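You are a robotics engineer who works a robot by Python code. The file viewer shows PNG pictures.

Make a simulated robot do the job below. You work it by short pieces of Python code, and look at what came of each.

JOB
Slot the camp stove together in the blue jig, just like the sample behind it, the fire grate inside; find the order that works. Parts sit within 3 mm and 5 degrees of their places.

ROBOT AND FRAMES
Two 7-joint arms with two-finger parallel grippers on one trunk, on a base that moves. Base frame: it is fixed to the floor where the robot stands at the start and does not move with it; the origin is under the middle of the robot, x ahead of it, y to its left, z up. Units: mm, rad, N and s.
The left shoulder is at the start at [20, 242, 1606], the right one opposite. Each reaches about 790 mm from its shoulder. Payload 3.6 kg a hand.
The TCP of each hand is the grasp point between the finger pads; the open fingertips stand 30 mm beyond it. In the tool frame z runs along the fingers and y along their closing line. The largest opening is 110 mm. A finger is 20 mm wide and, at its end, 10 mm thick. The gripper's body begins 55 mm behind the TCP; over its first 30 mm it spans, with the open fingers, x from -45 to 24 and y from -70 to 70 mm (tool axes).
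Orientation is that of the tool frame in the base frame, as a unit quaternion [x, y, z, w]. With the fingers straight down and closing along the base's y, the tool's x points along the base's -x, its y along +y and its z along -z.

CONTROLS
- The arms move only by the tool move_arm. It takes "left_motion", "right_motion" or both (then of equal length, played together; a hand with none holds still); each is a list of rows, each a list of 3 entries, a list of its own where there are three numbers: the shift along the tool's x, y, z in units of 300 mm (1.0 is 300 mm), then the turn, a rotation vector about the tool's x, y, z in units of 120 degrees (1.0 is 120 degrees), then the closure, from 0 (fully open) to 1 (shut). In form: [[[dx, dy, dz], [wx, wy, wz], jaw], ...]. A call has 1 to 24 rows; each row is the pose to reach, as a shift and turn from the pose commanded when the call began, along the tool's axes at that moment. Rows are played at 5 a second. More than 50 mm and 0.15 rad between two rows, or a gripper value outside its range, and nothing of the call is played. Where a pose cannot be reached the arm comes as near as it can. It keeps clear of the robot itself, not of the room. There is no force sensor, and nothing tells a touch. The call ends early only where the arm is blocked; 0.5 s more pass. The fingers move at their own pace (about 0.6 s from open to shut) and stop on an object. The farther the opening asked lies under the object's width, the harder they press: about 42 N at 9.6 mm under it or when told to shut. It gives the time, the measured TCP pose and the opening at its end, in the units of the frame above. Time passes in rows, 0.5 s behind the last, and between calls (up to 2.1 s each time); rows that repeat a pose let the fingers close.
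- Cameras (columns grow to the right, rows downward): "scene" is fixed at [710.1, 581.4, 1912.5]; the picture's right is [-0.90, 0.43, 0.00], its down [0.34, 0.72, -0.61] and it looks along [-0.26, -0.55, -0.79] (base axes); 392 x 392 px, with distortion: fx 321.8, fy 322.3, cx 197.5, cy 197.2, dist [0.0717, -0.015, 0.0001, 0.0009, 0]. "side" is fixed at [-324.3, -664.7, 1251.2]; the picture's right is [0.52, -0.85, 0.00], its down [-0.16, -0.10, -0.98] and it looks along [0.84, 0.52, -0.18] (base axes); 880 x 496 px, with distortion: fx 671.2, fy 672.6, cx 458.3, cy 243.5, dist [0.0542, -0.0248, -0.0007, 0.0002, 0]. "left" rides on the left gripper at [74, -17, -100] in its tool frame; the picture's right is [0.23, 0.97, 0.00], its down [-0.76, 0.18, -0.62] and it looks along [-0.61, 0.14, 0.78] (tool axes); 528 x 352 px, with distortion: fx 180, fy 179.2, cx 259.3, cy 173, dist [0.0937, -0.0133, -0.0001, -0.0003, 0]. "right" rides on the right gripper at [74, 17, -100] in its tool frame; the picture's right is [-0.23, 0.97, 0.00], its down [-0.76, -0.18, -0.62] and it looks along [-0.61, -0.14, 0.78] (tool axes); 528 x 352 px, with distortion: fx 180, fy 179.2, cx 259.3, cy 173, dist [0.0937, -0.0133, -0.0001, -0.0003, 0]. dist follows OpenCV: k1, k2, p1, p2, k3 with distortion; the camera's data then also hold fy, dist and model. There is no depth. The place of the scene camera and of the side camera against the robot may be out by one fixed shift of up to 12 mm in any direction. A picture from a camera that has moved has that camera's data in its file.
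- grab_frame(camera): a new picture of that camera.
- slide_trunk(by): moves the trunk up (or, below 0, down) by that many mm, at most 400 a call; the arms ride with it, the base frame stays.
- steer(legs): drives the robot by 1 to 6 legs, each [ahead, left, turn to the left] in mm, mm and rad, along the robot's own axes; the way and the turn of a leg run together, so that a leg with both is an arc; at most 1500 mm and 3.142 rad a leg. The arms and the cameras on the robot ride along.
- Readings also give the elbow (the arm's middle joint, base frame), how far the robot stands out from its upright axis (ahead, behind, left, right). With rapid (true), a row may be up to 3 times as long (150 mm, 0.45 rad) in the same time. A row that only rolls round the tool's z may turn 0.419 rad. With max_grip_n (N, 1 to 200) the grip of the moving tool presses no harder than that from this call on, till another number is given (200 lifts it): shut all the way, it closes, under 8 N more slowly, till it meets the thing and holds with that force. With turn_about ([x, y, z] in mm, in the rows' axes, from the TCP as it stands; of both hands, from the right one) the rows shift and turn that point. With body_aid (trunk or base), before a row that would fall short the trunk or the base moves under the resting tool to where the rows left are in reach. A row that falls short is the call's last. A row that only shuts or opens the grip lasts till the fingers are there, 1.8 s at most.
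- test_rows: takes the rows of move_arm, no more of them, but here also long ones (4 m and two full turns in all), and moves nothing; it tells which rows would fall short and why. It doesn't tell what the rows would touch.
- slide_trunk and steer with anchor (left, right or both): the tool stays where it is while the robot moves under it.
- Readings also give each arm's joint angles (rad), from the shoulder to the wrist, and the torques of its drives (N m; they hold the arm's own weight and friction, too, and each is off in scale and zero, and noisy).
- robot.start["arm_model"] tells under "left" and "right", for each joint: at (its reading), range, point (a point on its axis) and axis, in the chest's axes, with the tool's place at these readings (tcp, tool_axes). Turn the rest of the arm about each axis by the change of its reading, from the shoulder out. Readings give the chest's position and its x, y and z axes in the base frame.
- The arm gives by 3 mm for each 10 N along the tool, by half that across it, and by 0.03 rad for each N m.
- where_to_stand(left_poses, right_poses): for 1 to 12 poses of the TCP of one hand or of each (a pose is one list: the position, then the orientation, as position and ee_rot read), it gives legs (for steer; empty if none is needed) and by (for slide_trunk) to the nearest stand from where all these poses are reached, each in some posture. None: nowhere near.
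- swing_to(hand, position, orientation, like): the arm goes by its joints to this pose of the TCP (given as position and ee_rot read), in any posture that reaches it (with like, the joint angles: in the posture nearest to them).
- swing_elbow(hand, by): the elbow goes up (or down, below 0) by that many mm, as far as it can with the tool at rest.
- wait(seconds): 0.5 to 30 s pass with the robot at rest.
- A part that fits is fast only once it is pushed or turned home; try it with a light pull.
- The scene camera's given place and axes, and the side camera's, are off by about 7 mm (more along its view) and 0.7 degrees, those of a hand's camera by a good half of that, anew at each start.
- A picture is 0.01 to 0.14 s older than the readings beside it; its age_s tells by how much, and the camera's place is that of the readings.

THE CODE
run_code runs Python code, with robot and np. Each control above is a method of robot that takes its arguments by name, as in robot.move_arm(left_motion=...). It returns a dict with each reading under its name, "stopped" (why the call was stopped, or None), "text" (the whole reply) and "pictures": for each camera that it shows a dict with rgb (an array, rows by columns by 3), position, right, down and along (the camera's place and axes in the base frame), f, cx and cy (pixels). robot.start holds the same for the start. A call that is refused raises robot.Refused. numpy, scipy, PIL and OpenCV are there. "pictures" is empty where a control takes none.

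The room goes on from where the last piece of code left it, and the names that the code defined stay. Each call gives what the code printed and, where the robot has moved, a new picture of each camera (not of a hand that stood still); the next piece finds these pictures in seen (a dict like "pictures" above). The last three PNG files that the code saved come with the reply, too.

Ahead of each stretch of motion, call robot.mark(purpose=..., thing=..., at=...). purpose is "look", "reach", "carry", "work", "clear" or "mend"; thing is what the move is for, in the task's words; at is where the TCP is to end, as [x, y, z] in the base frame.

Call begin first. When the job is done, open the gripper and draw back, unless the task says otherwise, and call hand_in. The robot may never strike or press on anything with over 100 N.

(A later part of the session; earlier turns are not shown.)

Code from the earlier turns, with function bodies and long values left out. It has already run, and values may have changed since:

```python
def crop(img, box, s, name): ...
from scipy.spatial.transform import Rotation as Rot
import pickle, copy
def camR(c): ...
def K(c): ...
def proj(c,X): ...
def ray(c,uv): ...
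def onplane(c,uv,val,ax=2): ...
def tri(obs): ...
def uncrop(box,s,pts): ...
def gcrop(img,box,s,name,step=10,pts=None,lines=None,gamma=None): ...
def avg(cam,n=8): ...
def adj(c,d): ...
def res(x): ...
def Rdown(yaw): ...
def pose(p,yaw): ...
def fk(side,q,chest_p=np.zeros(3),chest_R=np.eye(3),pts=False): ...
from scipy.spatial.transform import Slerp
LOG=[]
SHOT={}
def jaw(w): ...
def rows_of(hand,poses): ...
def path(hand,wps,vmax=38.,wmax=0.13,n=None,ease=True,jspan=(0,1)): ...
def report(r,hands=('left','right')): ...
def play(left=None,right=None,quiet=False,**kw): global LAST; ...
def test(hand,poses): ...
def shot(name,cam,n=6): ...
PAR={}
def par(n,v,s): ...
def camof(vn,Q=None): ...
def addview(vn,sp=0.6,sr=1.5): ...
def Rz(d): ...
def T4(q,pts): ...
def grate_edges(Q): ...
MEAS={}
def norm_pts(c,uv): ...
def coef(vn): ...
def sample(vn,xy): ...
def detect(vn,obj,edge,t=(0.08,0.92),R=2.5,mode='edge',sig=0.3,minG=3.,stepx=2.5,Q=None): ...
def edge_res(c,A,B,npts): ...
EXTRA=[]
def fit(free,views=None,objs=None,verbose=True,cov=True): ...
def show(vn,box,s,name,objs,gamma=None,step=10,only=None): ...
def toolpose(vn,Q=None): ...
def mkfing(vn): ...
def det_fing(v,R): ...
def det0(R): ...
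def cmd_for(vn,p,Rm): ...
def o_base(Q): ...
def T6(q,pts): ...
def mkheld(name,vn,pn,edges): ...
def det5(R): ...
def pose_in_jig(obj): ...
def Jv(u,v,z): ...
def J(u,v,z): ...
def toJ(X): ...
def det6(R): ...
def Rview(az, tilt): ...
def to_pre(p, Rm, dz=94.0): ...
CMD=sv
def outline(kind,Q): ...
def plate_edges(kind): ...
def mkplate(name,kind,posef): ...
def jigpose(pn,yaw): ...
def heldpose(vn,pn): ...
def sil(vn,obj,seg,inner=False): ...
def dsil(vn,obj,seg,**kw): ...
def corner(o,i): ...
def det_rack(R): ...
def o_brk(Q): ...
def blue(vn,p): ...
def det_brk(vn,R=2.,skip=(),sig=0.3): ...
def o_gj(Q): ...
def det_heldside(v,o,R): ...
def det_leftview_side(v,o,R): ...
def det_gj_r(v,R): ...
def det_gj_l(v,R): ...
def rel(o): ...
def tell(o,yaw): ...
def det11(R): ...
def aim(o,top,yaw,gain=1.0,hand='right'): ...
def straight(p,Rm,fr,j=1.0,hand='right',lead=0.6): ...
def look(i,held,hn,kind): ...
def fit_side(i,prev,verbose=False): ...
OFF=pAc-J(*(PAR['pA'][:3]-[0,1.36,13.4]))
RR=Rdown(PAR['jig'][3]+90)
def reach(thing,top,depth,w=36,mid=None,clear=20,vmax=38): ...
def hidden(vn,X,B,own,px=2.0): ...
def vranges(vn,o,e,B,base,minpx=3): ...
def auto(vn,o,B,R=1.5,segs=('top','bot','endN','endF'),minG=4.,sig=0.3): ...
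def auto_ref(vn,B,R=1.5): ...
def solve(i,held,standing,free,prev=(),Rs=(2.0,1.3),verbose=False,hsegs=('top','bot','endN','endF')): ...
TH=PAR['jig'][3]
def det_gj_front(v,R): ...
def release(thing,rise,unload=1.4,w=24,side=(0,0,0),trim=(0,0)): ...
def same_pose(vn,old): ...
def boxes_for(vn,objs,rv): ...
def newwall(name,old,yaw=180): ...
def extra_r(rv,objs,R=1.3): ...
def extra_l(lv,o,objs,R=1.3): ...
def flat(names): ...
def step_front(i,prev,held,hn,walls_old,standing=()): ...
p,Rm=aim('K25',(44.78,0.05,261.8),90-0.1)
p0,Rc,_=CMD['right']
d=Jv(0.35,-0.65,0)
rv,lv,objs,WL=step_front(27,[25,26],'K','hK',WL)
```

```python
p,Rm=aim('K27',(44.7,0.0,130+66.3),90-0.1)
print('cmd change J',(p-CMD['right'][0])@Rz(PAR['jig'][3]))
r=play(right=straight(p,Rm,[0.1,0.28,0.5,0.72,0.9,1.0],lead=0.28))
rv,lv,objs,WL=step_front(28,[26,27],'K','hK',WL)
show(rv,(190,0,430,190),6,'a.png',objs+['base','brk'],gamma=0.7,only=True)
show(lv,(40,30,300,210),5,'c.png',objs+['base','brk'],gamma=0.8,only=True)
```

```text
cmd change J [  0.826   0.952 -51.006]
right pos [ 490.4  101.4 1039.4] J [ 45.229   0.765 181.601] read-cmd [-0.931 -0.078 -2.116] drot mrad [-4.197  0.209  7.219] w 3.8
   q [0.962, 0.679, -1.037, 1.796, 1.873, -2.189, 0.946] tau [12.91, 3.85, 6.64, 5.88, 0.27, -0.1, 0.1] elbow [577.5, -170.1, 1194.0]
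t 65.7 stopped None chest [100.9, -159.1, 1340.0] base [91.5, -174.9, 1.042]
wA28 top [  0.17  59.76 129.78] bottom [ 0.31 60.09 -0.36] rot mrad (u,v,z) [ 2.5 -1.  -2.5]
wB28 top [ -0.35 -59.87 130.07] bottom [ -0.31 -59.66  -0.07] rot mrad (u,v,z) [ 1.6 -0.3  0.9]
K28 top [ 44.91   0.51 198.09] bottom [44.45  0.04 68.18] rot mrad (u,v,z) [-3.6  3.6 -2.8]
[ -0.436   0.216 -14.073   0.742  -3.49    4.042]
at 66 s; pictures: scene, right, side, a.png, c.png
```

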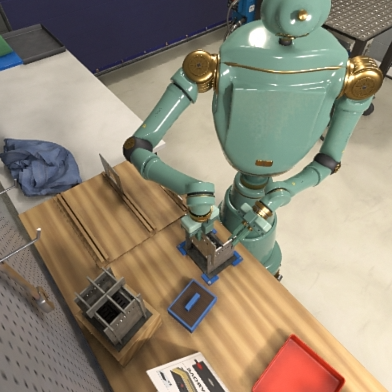

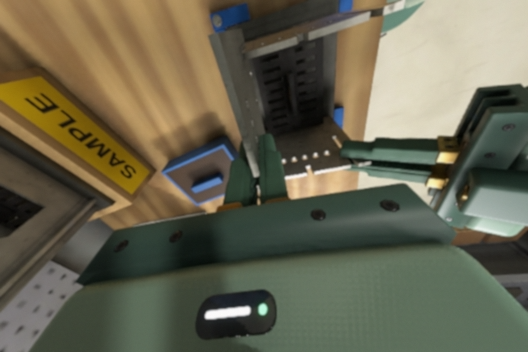

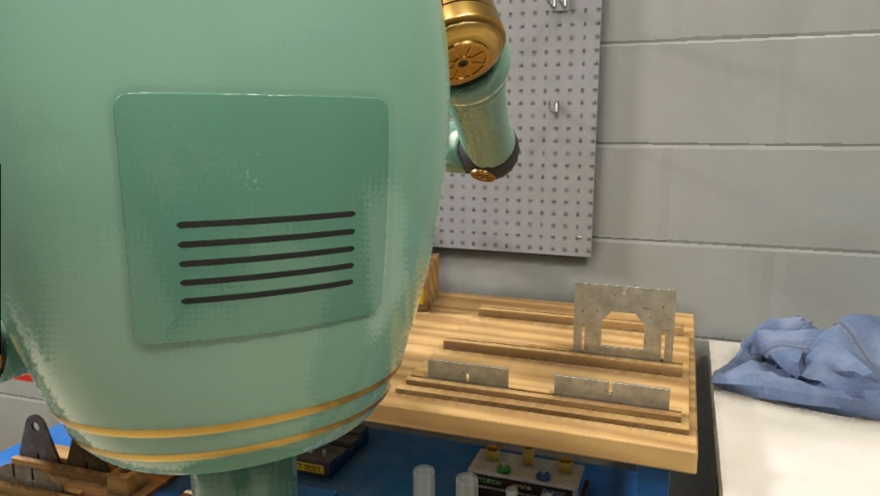

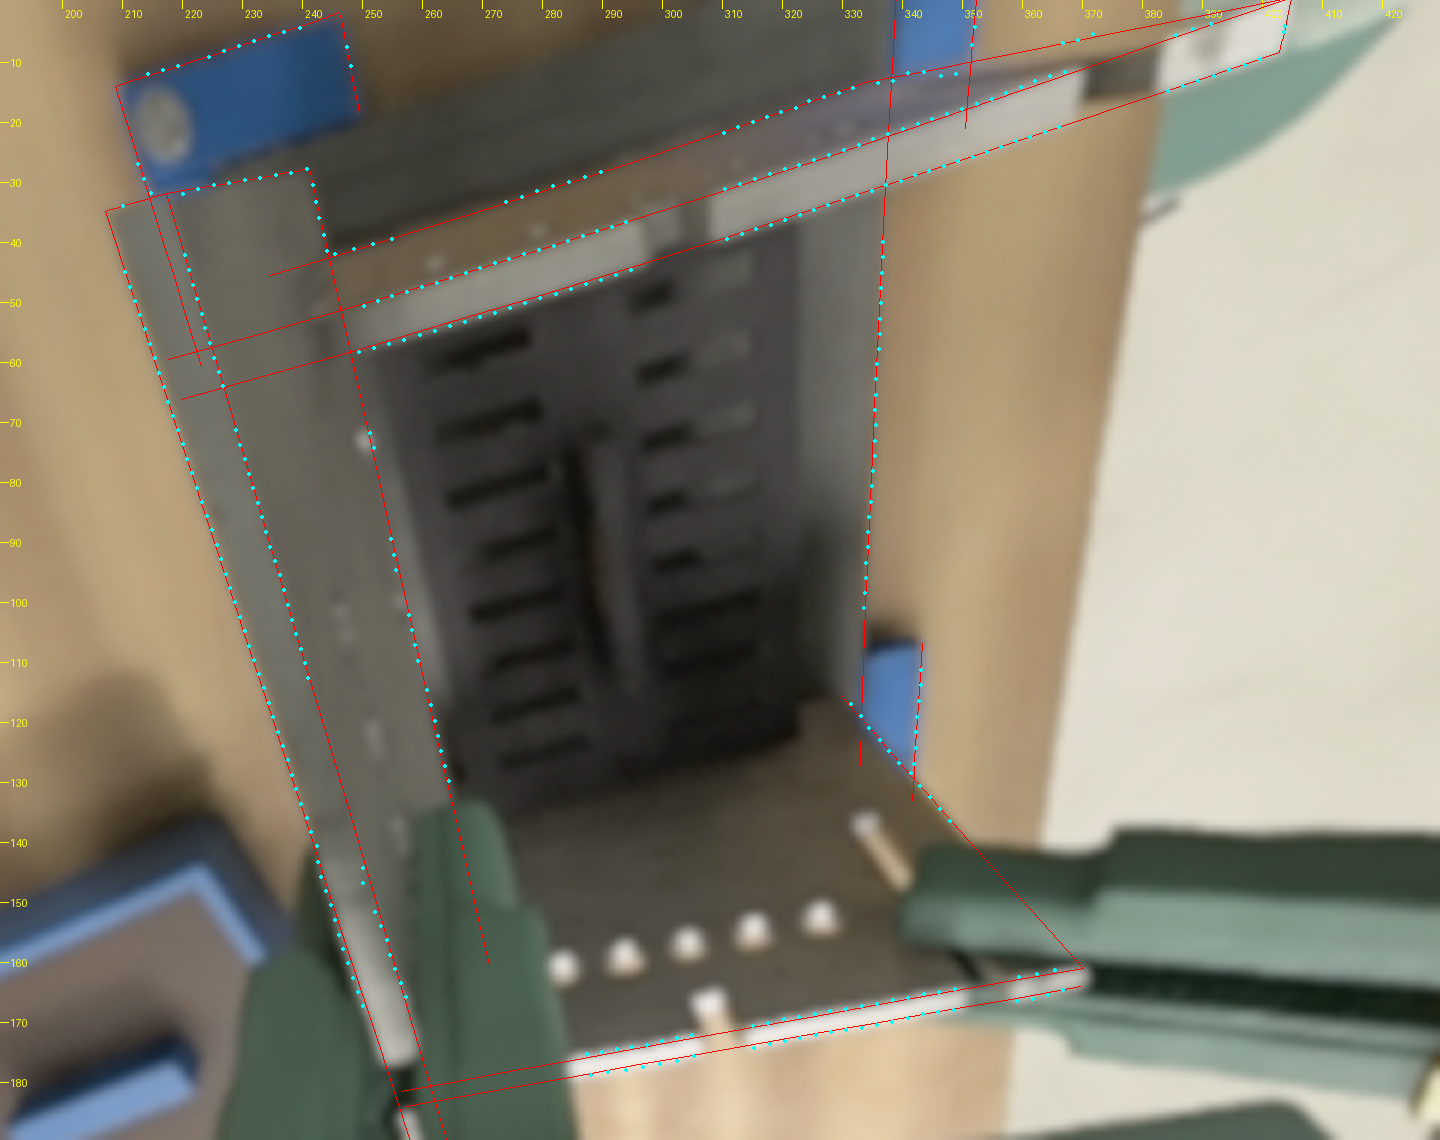

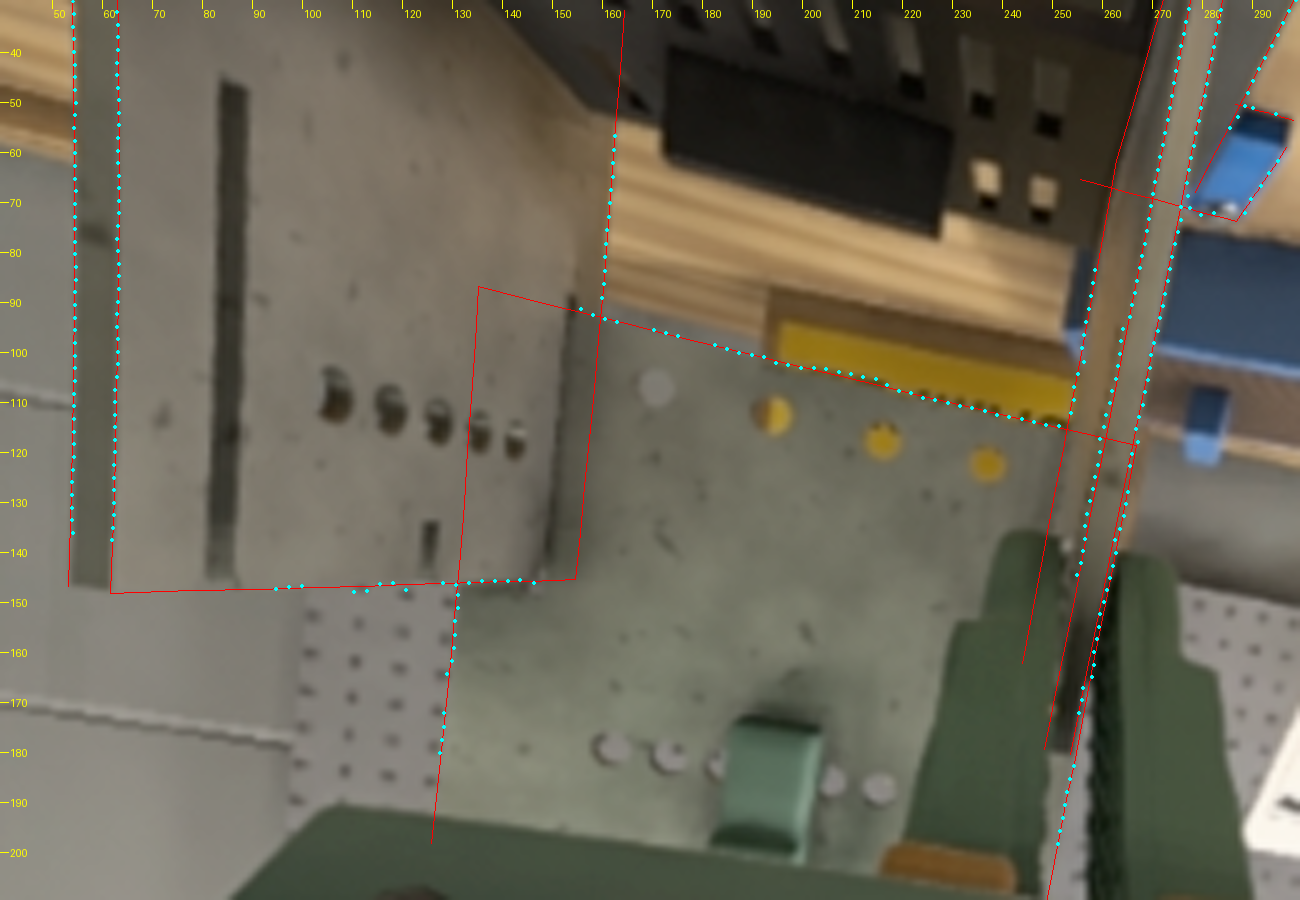

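```python
p0,Rc,_=CMD['right']; d=Jv(0.1,-0.1,0)
r=play(right=[(p0+d+[0,0,-z],Rc,1.0) for z in (2.5,5,7.5,10,13)])
rv,lv,objs,WL=step_front(29,[27,28],'K','hK',WL)
show(lv,(40,30,300,210),4,'c.png',objs+['base','brk'],gamma=0.8,only=True)
```

```text
right pos [ 490.4  102.2 1028.2] J [ 45.41    1.544 170.401] read-cmd [-1.051  0.797 -0.316] drot mrad [-5.765  1.456  5.975] w 3.8
   q [0.911, 0.658, -1.002, 1.775, 1.826, -2.189, 0.918] tau [13.03, 3.73, 6.2, 5.77, 0.24, -0.29, 0.19] elbow [572.7, -170.8, 1181.4]
t 67.0 stopped None chest [99.2, -158.9, 1338.4] base [91.5, -174.9, 1.042]
wA29 top [  0.15  60.   129.63] bottom [ 0.29 60.07 -0.51] rot mrad (u,v,z) [ 0.5 -1.1 -3. ]
wB29 top [ -0.33 -59.94 130.1 ] bottom [ -0.34 -59.7   -0.05] rot mrad (u,v,z) [1.8 0.  1.4]
K29 top [ 45.2    0.67 184.56] bottom [44.76  0.31 54.65] rot mrad (u,v,z) [-2.8  3.4 -4.6]
[ -0.428   0.199 -14.039   0.976  -3.4     4.201]
at 67 s; pictures: scene, right, side, c.png
```

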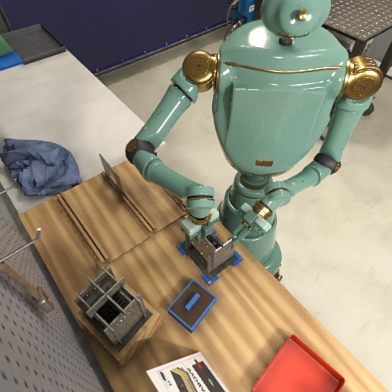

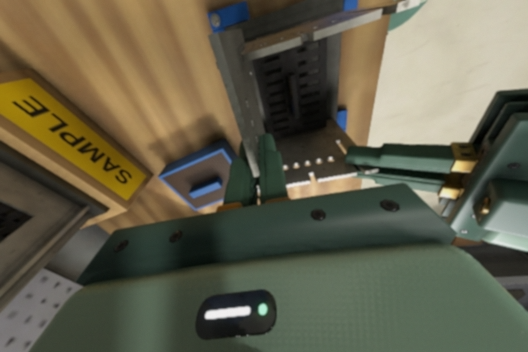

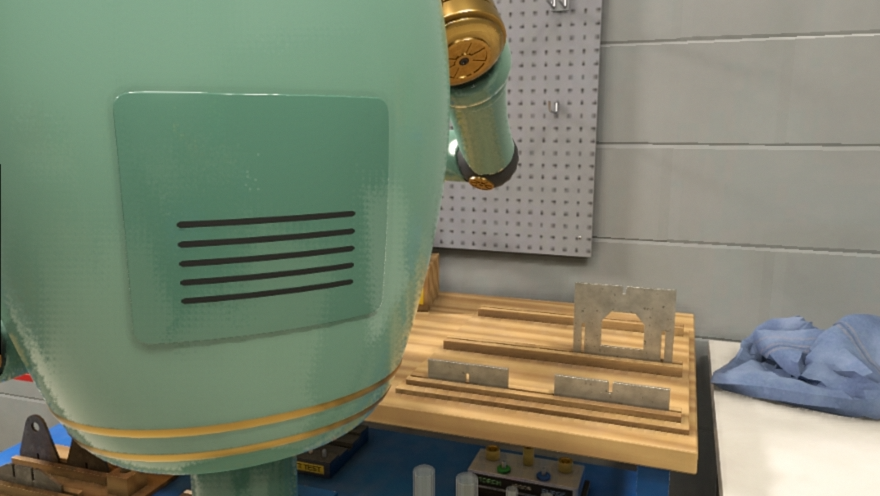

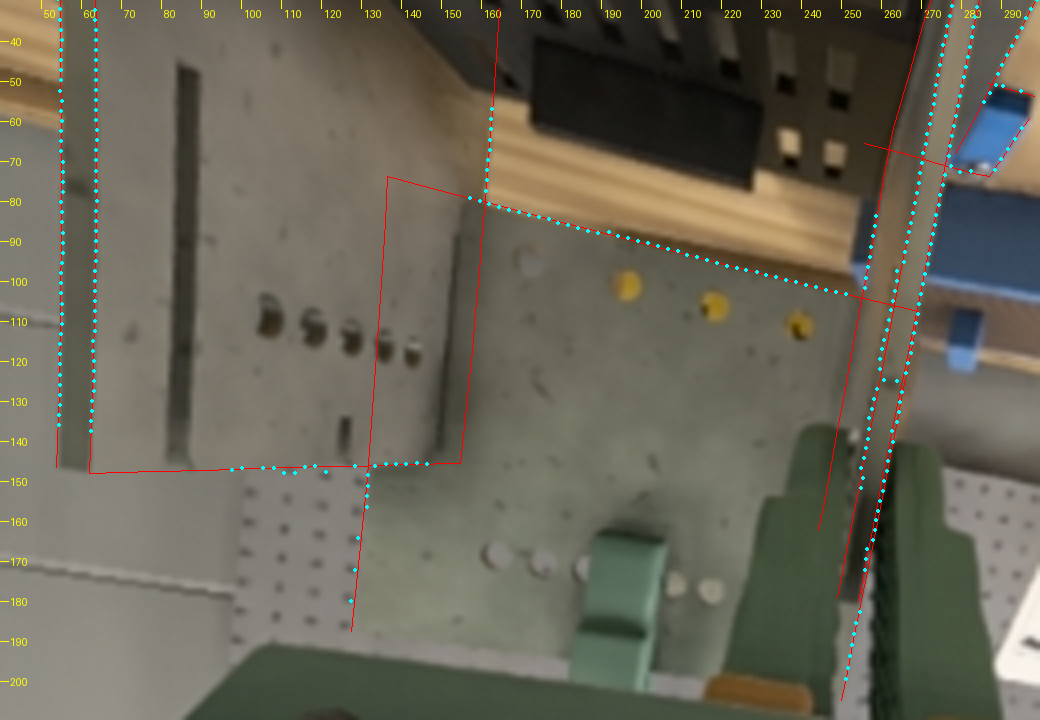

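```python
print(CMD)
print(toJ(CMD['right'][0]), toJ(CMD['left'][0]))
```

```text
{'left': [array([368.495, 134.343, 979.799]), Rotation.from_matrix(array([[-0.487, -0.227,  0.843],
                            [-0.114,  0.974,  0.197],
                            [-0.866,  0.   , -0.5  ]])), 0.9254545454545454], 'right': [array([ 491.451,  101.403, 1028.516]), Rotation.from_matrix(array([[ 0.222, -0.975,  0.001],
                            [-0.975, -0.222, -0.001],
                            [ 0.002, -0.   , -1.   ]])), 1.0]}
[ 46.253   0.529 170.717] [-66.    60.55 122.  ]
at 67 s; pictures: none, as the robot has not moved
```

```python
p,Rm=aim('K29',(44.8,0.1,128.3),90-0.1)
print(toJ(p), (CMD['right'][1].inv()*Rm).as_rotvec())
ps=straight(p,Rm,[0.1,0.26,0.44,0.62,0.77,0.88,0.95,0.985,1.0])
print(test('right',ps)['text'][:200])
robot.mark(purpose='work',thing='back plate',at=[float(a) for a in p])
r=play(right=ps)
rv,lv,objs,WL=step_front(30,[28,29],'K','hK',WL)
show(rv,(150,0,400,215),4,'a.png',objs)
show(lv,(60,0,260,175),5,'b.png',objs)
```

```text
[ 45.903   0.004 114.46 ] [ 0.003 -0.003 -0.003]
every row is in reach
every row is in reach
right pos [490.2 100.6 973.1] J [ 44.852   0.031 115.301] read-cmd [-1.029 -0.212  0.841] drot mrad [-4.53   0.377  4.41 ] w 3.8
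   q [0.792, 0.625, -0.986, 1.7, 1.625, -2.053, 0.773] tau [10.76, 4.51, 4.03, 5.4, 0.43, -0.39, 0.2] elbow [555.6, -182.7, 1153.5]
t 68.9 stopped None chest [98.9, -158.7, 1338.5] base [91.5, -174.9, 1.042]
wA30 top [  0.03  59.62 129.6 ] bottom [ 0.16 60.09 -0.54] rot mrad (u,v,z) [ 3.6 -1.  -1.8]
wB30 top [ -0.48 -60.22 129.98] bottom [ -0.53 -59.71  -0.16] rot mrad (u,v,z) [ 3.9  0.4 -0. ]
K30 top [ 44.67  -0.66 130.31] bottom [45.39 -0.52  0.4 ] rot mrad (u,v,z) [ 1.1 -5.5 -1.3]
[ -0.4     0.204 -14.042   2.268  -4.201   4.057]
at 69 s; pictures: scene, right, side, a.png, b.png
```

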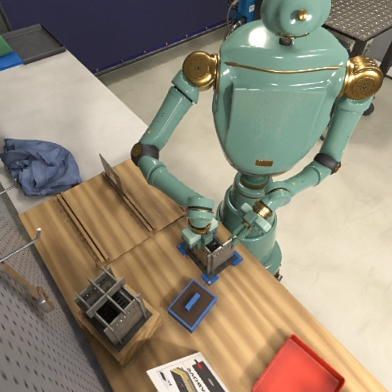

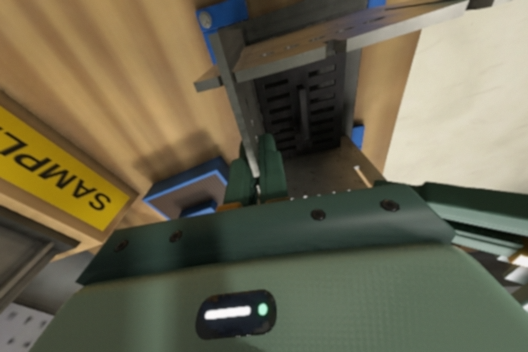

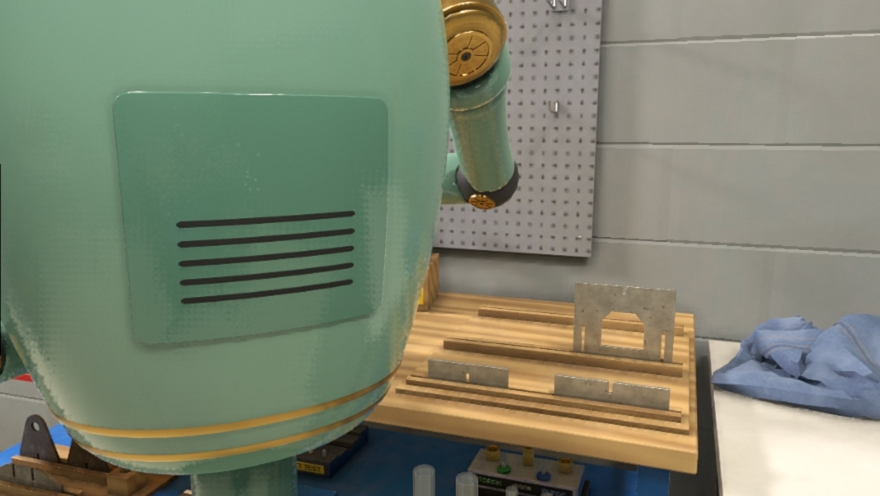

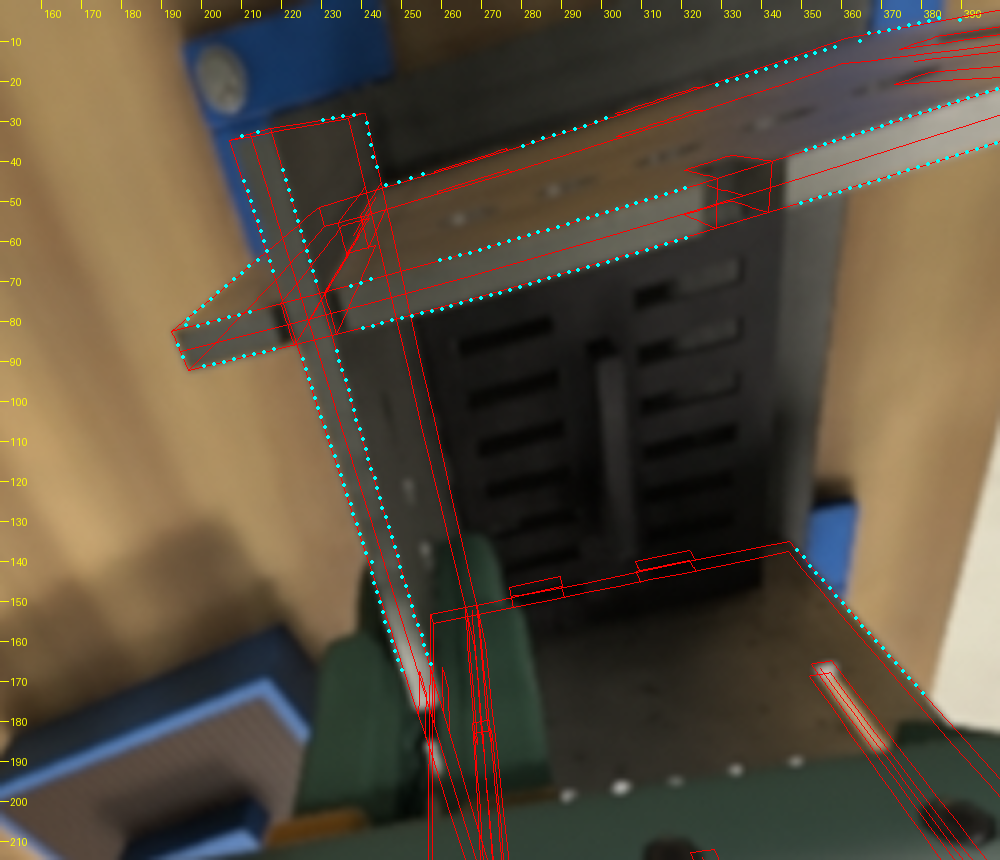

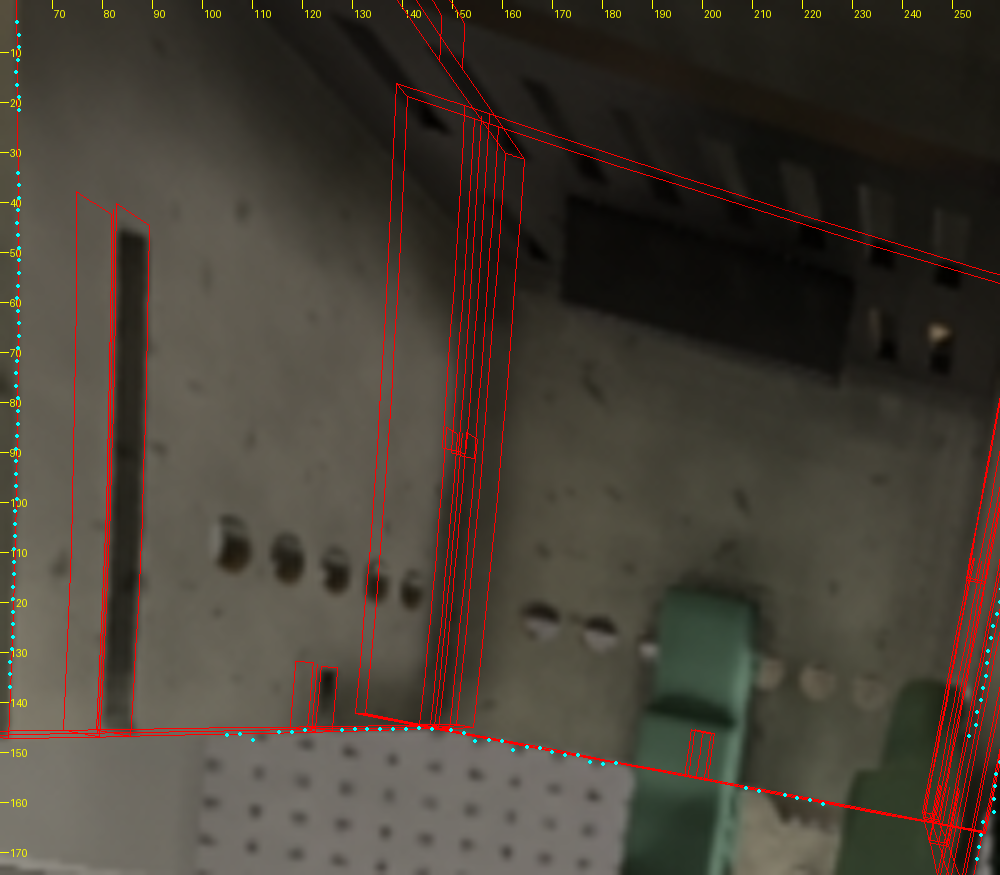

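```python
p0,Rc,_=CMD['right']; p1=p0+Jv(-0.7,0,1.2); pe=p1+[0,0,62]+Jv(4,-14,0)
psr=[(p1,Rc,1.0),(p1,Rc,jaw(7.5)),(p1+[0,0,2],Rc,jaw(11)),(p1+[0,0,8],Rc,jaw(24))]
sv=copy.deepcopy(CMD['right']); CMD['right']=list(psr[-1])
psr+=path('right',[(p1+[0,0,50],Rc,jaw(24)),(pe,Rc,jaw(26))],n=7); CMD['right']=sv
pl,Rl,jl=CMD['left']; zl=Rl.as_matrix()[:,2]
# former viewing pose of the left hand
for k,(rr,cm) in enumerate(LOG[-16:]):
    print(k,np.round(toJ(cm['left'][0]),1),np.round(cm['left'][1].as_rotvec(),3),round(cm['left'][2],2))
print(Rview(TH-25,37).as_rotvec())
```

```text
0 [-90.3 191.6 178.7] [ 0.258  2.485 -0.086] 0.78
1 [-90.3 191.6 178.7] [ 0.258  2.485 -0.086] 0.78
2 [-90.3 191.6 178.7] [ 0.258  2.485 -0.086] 0.78
3 [-90.3 191.6 178.7] [ 0.258  2.485 -0.086] 0.78
4 [-66.  62. 122.] [-0.24   2.084  0.139] 0.58
5 [-66.   60.6 122. ] [-0.24   2.084  0.139] 0.93
6 [-66.   60.6 122. ] [-0.24   2.084  0.139] 0.93
7 [-66.   60.6 122. ] [-0.24   2.084  0.139] 0.93
8 [-66.   60.6 122. ] [-0.24   2.084  0.139] 0.93
9 [-66.   60.6 122. ] [-0.24   2.084  0.139] 0.93
10 [-66.   60.6 122. ] [-0.24   2.084  0.139] 0.93
11 [-66.   60.6 122. ] [-0.24   2.084  0.139] 0.93
12 [-66.   60.6 122. ] [-0.24   2.084  0.139] 0.93
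13 [-66.   60.6 122. ] [-0.24   2.084  0.139] 0.93
14 [-66.   60.6 122. ] [-0.24   2.084  0.139] 0.93
15 [-66.   60.6 122. ] [-0.24   2.084  0.139] 0.93
[ 0.258  2.485 -0.086]
at 69 s; pictures: none, as the robot has not moved
```

```python
PV=LOG[-16][1]['left'][0].copy(); RV=Rview(TH-25,37)
sl=Slerp([0,1],Rot.concatenate([Rl,RV]))
psl=[(pl,Rl,jaw(16)),(pl-zl*3,Rl,jaw(26))]
sv=copy.deepcopy(CMD['left']); CMD['left']=list(psl[-1])
psl+=path('left',[(pl-zl*45,Rl,jaw(26)),(J(-112,125,165),sl(0.5),jaw(24)),(PV,RV,jaw(24))],n=9); CMD['left']=sv
for a in psl: print(np.round(toJ(a[0]),1), round((Rl.inv()*a[1]).magnitude(),3), round(a[2],2))
for a in psr: print(np.round(toJ(a[0]),1), round(a[2],2))
print(len(psl),len(psr))
tl=test('left',psl); tr=test('right',psr)
if 'every row' in tl['text'] and 'every row' in tr['text']:
    robot.mark(purpose='clear',thing='back plate',at=[float(a) for a in pe])
    r=play(left=psl,right=psr)
```

```text
[-66.   60.6 122. ] 0.0 0.85
[-68.6  60.5 123.5] 0.0 0.76
[-77.1  59.2 128. ] 0.0 0.76
[-98.5  59.4 140. ] 0.0 0.76
[-111.1   67.4  150.4] 0.066 0.77
[-114.9   92.2  157.8] 0.171 0.77
[-112.9  120.6  163.9] 0.276 0.78
[-107.5  143.8  169.6] 0.381 0.78
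[-100.4  167.5  174.6] 0.486 0.78
[-93.2 185.6 177.8] 0.564 0.78
[-90.3 191.6 178.7] 0.591 0.78
[ 45.2   0.  115.7] 1.0
[ 45.2   0.  115.7] 0.93
[ 45.2   0.  117.7] 0.9
[ 45.2   0.  123.7] 0.78
[ 45.2   0.  127.4] 0.78
[ 45.2   0.  138. ] 0.78
[ 45.2   0.  150.5] 0.78
[ 45.2   0.  161.3] 0.78
[ 45.9  -2.5 170.4] 0.78
[ 48.3 -10.9 176. ] 0.77
[ 49.2 -14.  177.7] 0.76
11 11
every row is in reach
every row is in reach
left pos [ 315.5  255.6 1036.4] J [-90.052 190.678 178.601] read-cmd [ 0.459 -0.886 -0.11 ] drot mrad [ 2.828 -5.657  1.062] w 24.4
   q [0.682, 0.298, -0.716, 1.655, 1.421, -1.611, 0.026] tau [10.04, -1.06, 3.03, 3.22, 0.18, 0.6, 0.0] elbow [-61.0, 188.4, 1107.3]
right pos [ 497.1   88.1 1034. ] J [ 48.731 -13.71  176.201] read-cmd [-0.525  0.172 -1.459] drot mrad [-3.285  1.942  4.414] w 25.9
   q [0.915, 0.721, -1.011, 1.836, 1.845, -2.168, 0.92] tau [10.64, 4.64, 4.5, 4.47, 0.35, -0.15, 0.11] elbow [581.4, -188.5, 1186.4]
t 71.7 stopped None chest [100.7, -160.0, 1338.7] base [91.5, -174.9, 1.042]
at 72 s; pictures: scene, right, left, side
```

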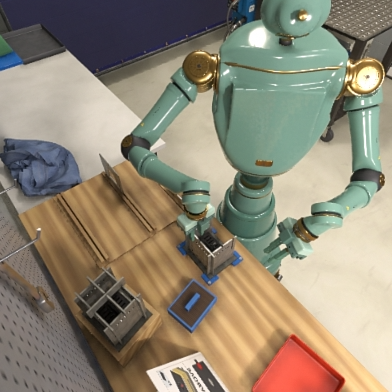

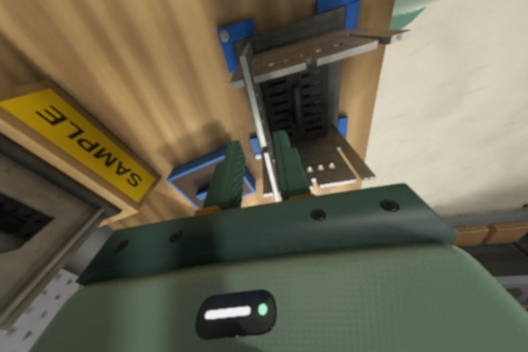

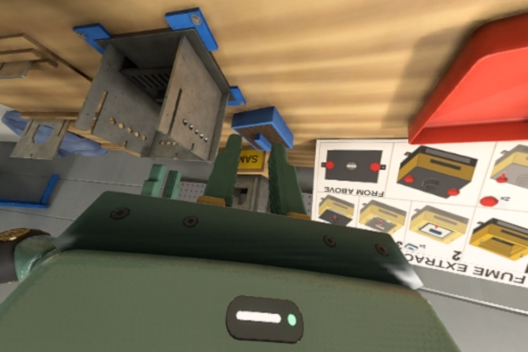

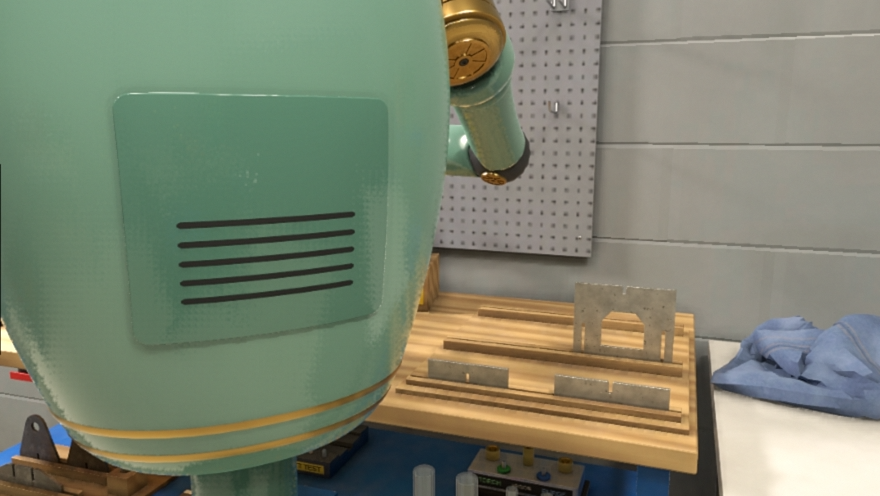

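```python
rv,lv,_=look(31,None,None,None)
WL=['wA31','wB31']; newwall('wA31','wA30'); newwall('wB31','wB30')
par('jK',[45,0,130,0,0,0],[1,1,1.5,5,10,5]); mkplate('jK','front',jigpose('jK',90))
EXTRA[2:]=[flat(WL)]
ST=WL+['jK']
solve(31,None,ST,ST,Rs=(2.5,1.5,1.3)); extra_r(rv,ST); fit(['v_r31','v_l31']+ST,views=[rv,lv])
tell(WL[0],180); tell(WL[1],180); tell('jK',90)
show(rv,(200,0,420,215),4,'a.png',ST)
show(lv,(60,0,260,175),5,'b.png',ST)
```

```text
v_r31 [-1.48 -0.4  -0.7   0.47  2.72 -3.53] +- [0.48 0.52 0.4  1.95 1.51 1.34]
v_l31 [ 0.19  0.43 -1.44  1.25  0.32 -0.94] +- [0.56 0.71 0.55 1.88 1.78 1.32]
wA31 [  0.03  60.46 129.75  -2.16  -1.08  -1.94] +- [0.24 0.43 0.24 3.47 1.39 3.53]
wB31 [ -0.1  -60.2  130.31   4.13   0.57  -1.98] +- [0.23 0.29 0.22 2.3  1.4  1.81]
jK [ 45.29  -0.66 131.31   2.28  -2.45  -1.56] +- [0.27 0.3  0.52 3.05 2.24 2.53]
l31 brk.NRub:-0.02/0.07(8) brk.NRvt:0.11/0.07(9) brk.NRevb:0.15/0.07(3) brk.NLub:-0.18/0.05(10) brk.NLeut:0.01/0.21(2) brk.NLevt:0.15/0.02(3) brk.FLut:0.04/0.03(5) brk.FLeub:0.03/0.01(2) wA31.top+:-0.22/0.38(19) wA31.bot-:-0.06/0.06(16) wA31.endF+:-0.11/0.09(33) wA31.endF-:0.09/0.08(36) wB31.top+:0.27/0.45(25) wB31.bot-:-0.29/0.21(6) wB31.endF+:0.19/0.17(29) jK.top-:-0.28/0.66(16) jK.bot+:0.43/0.00(1) jK.endF-:-0.20/0.63(18) 
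r31 brk.NRut:0.01/0.05(10) brk.NLut:0.09/0.04(6) brk.FRut:0.05/0.11(11) brk.FRvt:0.06/0.14(9) brk.FLut:-0.07/0.29(6) base.N:-0.18/0.26(20) base.F:0.77/0.16(13) wA31.endN+:0.08/0.21(15) wA31.endF+:-0.01/0.09(24) wB31.top-:0.16/0.28(52) wB31.top+:-0.22/0.13(56) wB31.bot+:0.29/0.45(19) wB31.endN+:0.01/0.21(8) wB31.endF+:-0.06/0.29(15) jK.top-:0.37/0.25(43) jK.top+:-0.33/0.16(45) jK.bot+:-0.06/0.37(4) jK.endN-:-0.19/0.15(6) jK.endN+:0.13/0.24(6) wB31.xtN:0.14/0.03(2) 
wA31 top [  0.03  60.46 129.75] bottom [ 0.17 60.18 -0.39] rot mrad (u,v,z) [-2.2 -1.1 -1.9]
wB31 top [ -0.1  -60.2  130.31] bottom [ -0.17 -59.67   0.17] rot mrad (u,v,z) [ 4.1  0.6 -2. ]
jK top [ 45.29  -0.66 131.31] bottom [45.61 -0.36  1.4 ] rot mrad (u,v,z) [ 2.3 -2.4 -1.6]
at 72 s; pictures: a.png, b.png
```

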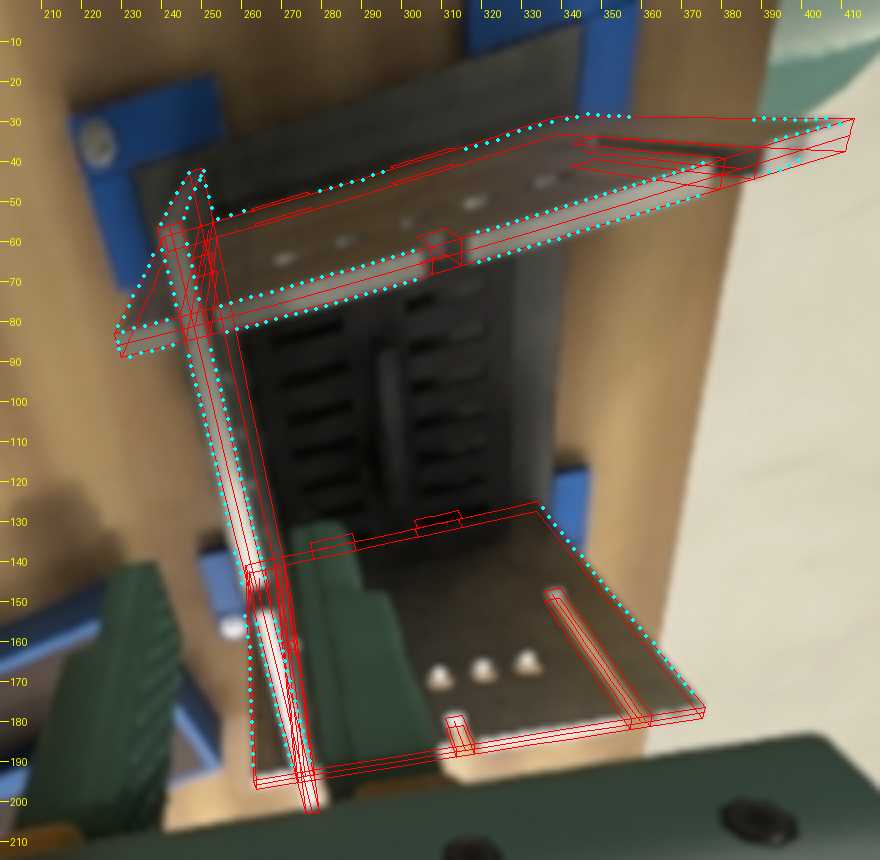

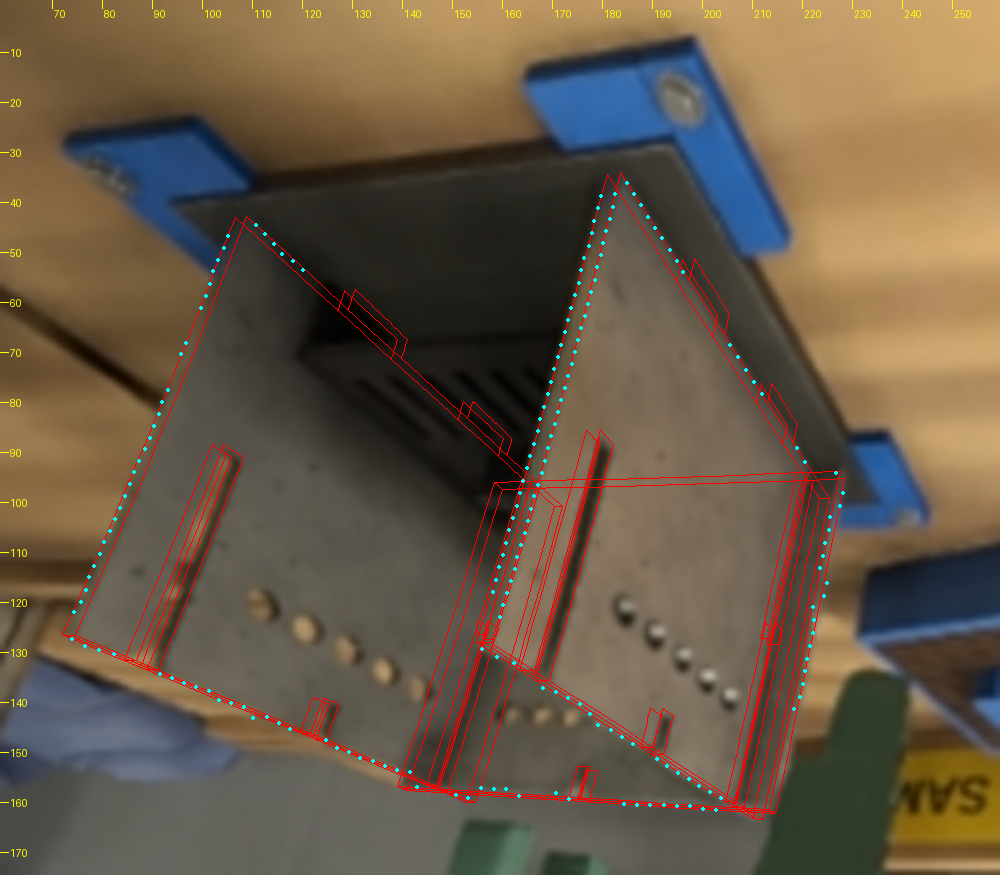

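```python
ps,pg,ok=reach('front plate',(110.06,-489.71,129.16),14,mid=(90,-240,200))
for a in ps: print(np.round(toJ(a[0]),1), round(a[2],2))
if ok:
    robot.mark(purpose='reach',thing='front plate',at=[float(a) for a in pg])
    r=play(right=ps)
    shot('r32','right'); addview('r32',1.5,3)
    mkplate('F','front',jigpose('pF',90))
    show('r32',(150,0,400,215),4,'a.png',['F'])
```

```text
17
every row is in reach
[ 51.8 -24.6 179.5] 0.76
[ 59.1 -56.6 184.6] 0.75
[ 68.1 -99.4 190.7] 0.73
[  76.2 -142.3  195.5] 0.71
[  83.3 -185.4  198.8] 0.69
[  89.3 -228.6  200.3] 0.68
[  94.  -272.2  200.3] 0.67
[  97.2 -316.7  199.7] 0.67
[  99.7 -361.3  198.6] 0.67
[ 102.3 -405.3  196.9] 0.67
[ 105.6 -447.8  194.3] 0.67
[ 109.2 -477.9  185.3] 0.67
[ 110.5 -487.6  179.6] 0.67
[ 110.5 -487.6  163.6] 0.71
[ 110.5 -487.6  142.4] 0.76
[ 110.5 -487.6  124.5] 0.8
[ 110.5 -487.6  115.6] 0.82
right pos [ 665.4 -359.2  972.2] J [ 110.973 -487.554  114.401] read-cmd [ 0.421  0.187 -1.156] drot mrad [1.243 1.566 1.732] w 20.2
   q [0.546, 1.943, -1.571, 1.883, 1.834, -0.585, -0.745] tau [1.07, 17.59, 2.16, -1.32, 0.37, -0.22, 0.18] elbow [555.4, -452.8, 1414.0]
t 76.9 stopped None chest [100.9, -160.0, 1337.6] base [91.5, -174.9, 1.042]
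at 77 s; pictures: scene, right, side, a.png
```

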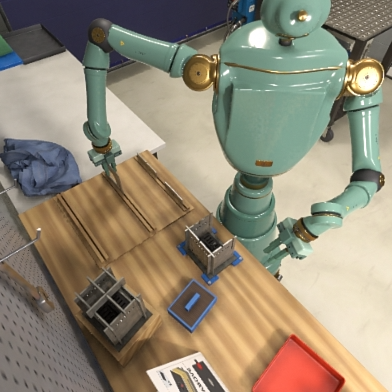

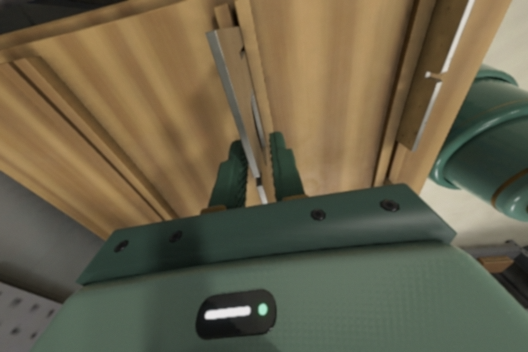

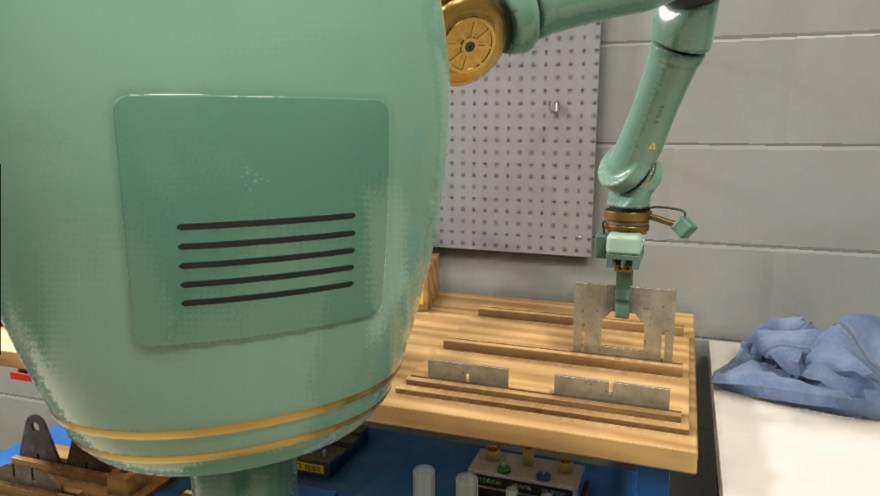

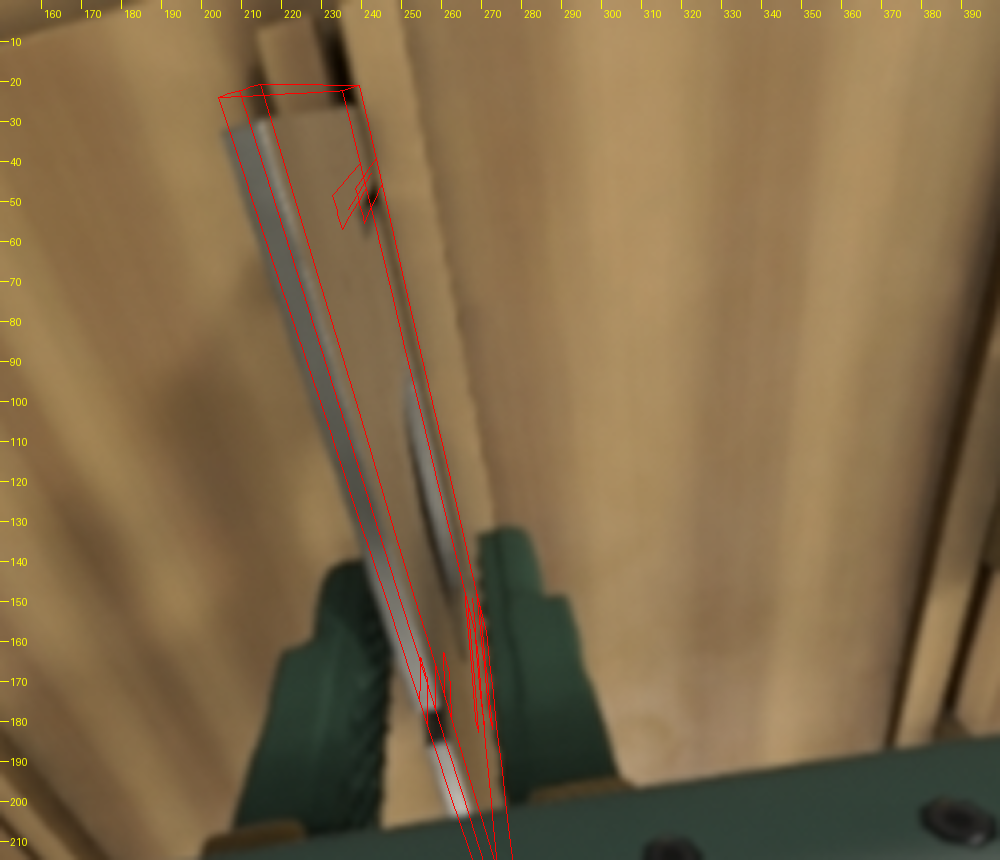

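```python
p0,Rc,_=CMD['right']
r=play(right=[(p0,Rc,1.0)])
shot('r33','right'); addview('r33',1.5,3)
par('hF',[-0.5,0.25,-14,1.5,0,4],[3,0.15,3,1.5,30,1.5]); mkplate('F33','front',heldpose('r33','hF'))
B=boxes_for('r33',['F33'],'r33') if 'l33' in SHOT else None
for R in (3,1.5):
    for e in ('top+','top-'): detect('r33','F33',e,t=[(0.05,0.42)] if False else (0.05,0.95),R=R)
    detect('r33','F33','xtN',t=(0.3,0.7),R=R+1)
    fit(['hF'],views=['r33'],objs=['F33'],verbose=R<2)
show('r33',(150,0,400,215),4,'a.png',['F33'])
pt=J(-45,0,274-14)+OFF
wps=[(p0+[0,0,34],RR,1.0),(J(104,-400,190)+OFF,RR,1.0),(J(78,-260,246)+OFF,RR,1.0),(J(10,-110,268)+OFF,RR,1.0),(pt+Jv(6,-14,4),RR,1.0),(pt,RR,1.0)]
ps=path('right',wps,vmax=38)
for a in ps: print(np.round(toJ(a[0]),1))
t=test('right',ps)
```

```text
right pos [ 666.9 -359.5  971.4] J [ 112.366 -488.187  113.601] read-cmd [ 1.921 -0.113 -1.956] drot mrad [1.243 1.566 1.732] w 3.8
   q [0.546, 1.944, -1.573, 1.881, 1.838, -0.583, -0.749] tau [1.59, 17.07, 1.86, -1.08, 0.37, -0.31, 0.13] elbow [556.5, -457.0, 1411.2]
t 77.5 stopped None chest [100.8, -160.0, 1337.6] base [91.5, -174.9, 1.042]
hF [ -0.22   0.14 -14.12   1.45  28.81   3.11] +- [ 0.08  0.14  0.91  1.5  14.58  1.46]
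r33 F33.top+:0.49/0.42(50) F33.top-:-0.30/0.29(57) F33.xtN:-0.00/0.53(2) 
[ 110.5 -487.6  125.9]
[ 110.5 -487.6  150.8]
[ 109.5 -466.3  168.5]
[ 106.9 -424.8  181.5]
[ 103.3 -387.8  194.8]
[  98.9 -354.8  209.9]
[  93.4 -321.7  224.7]
[  86.5 -288.8  237.6]
[  77.9 -256.1  246.8]
[  66.4 -223.6  253.7]
[  52.  -191.1  260. ]
[  35.9 -158.5  265. ]
[  19.4 -126.1  267.9]
[  3.5 -93.9 268.3]
[-13.3 -61.9 267.5]
[-29.9 -29.9 265.8]
[-41.2  -5.9 263.1]
[-44.5   2.1 260.4]
every row is in reach
at 78 s; pictures: scene, right, side, a.png
```

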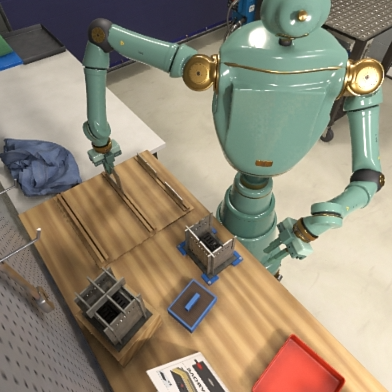

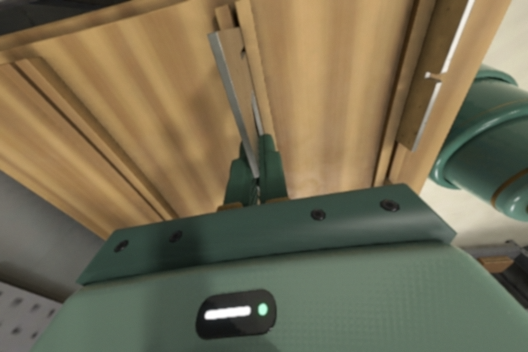

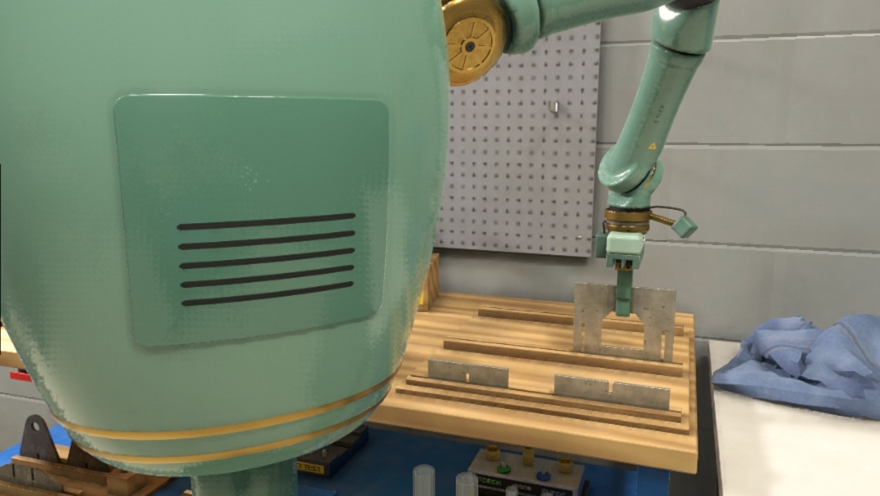

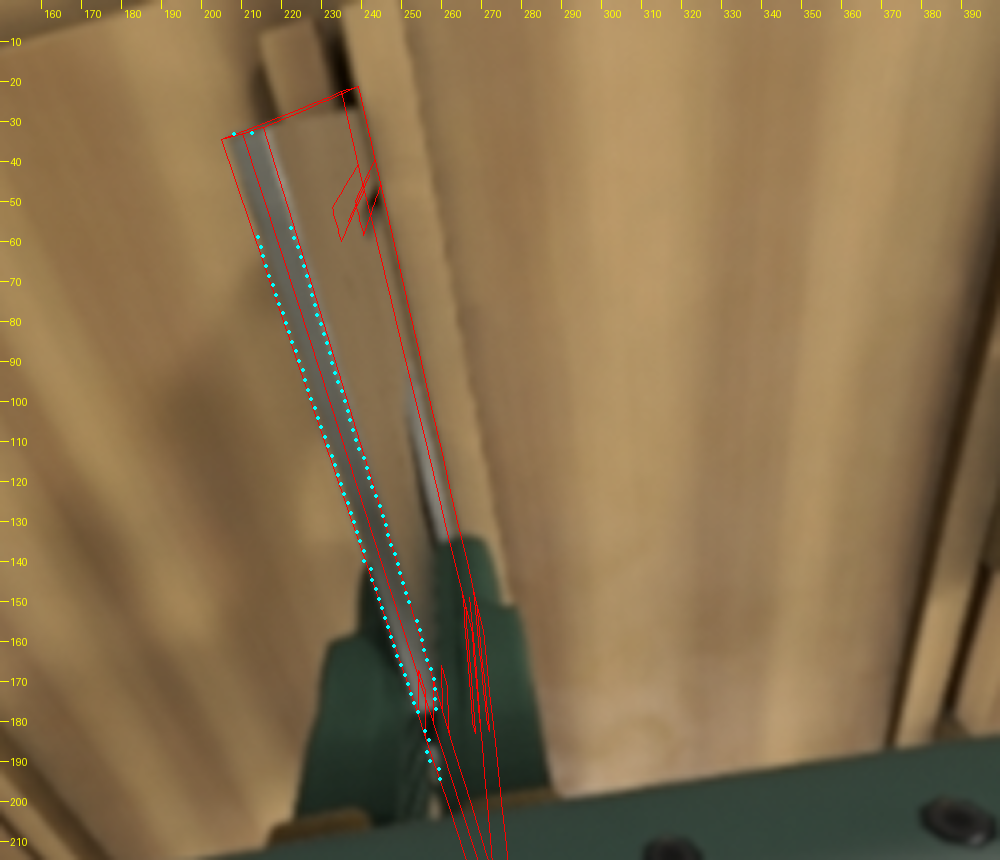

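```python
robot.mark(purpose='carry',thing='front plate',at=[float(a) for a in pt])
r=play(right=ps)
MEAS_={k:MEAS.pop(k) for k in [k for k in MEAS if k[0]=='r33']}
par('hF',[-0.3,0.2,-14.5,1.5,0,4],[3,0.15,3,1.5,30,1.5])
rv,lv,ob=look(34,'F','hF','front')
same_pose(lv,'l31')
ST=['wA31','wB31','jK']
show(rv,(150,0,400,215),4,'a.png',ST+['F34'])
show(lv,(20,0,280,260),4,'b.png',ST+['F34'])
```

```text
right pos [ 403.2   84.6 1117.3] J [-43.508   4.221 259.501] read-cmd [ 0.516  2.33  -0.896] drot mrad [-6.862 -2.213  1.732] w 3.9
   q [1.141, 0.602, -1.119, 2.051, 2.227, -2.429, 1.484] tau [11.75, 2.27, 6.31, 3.72, 0.41, -0.14, 0.13] elbow [576.7, -131.9, 1227.0]
t 81.7 stopped None chest [100.8, -158.2, 1339.2] base [91.5, -174.9, 1.042]
at 82 s; pictures: scene, right, side, a.png, b.png
```

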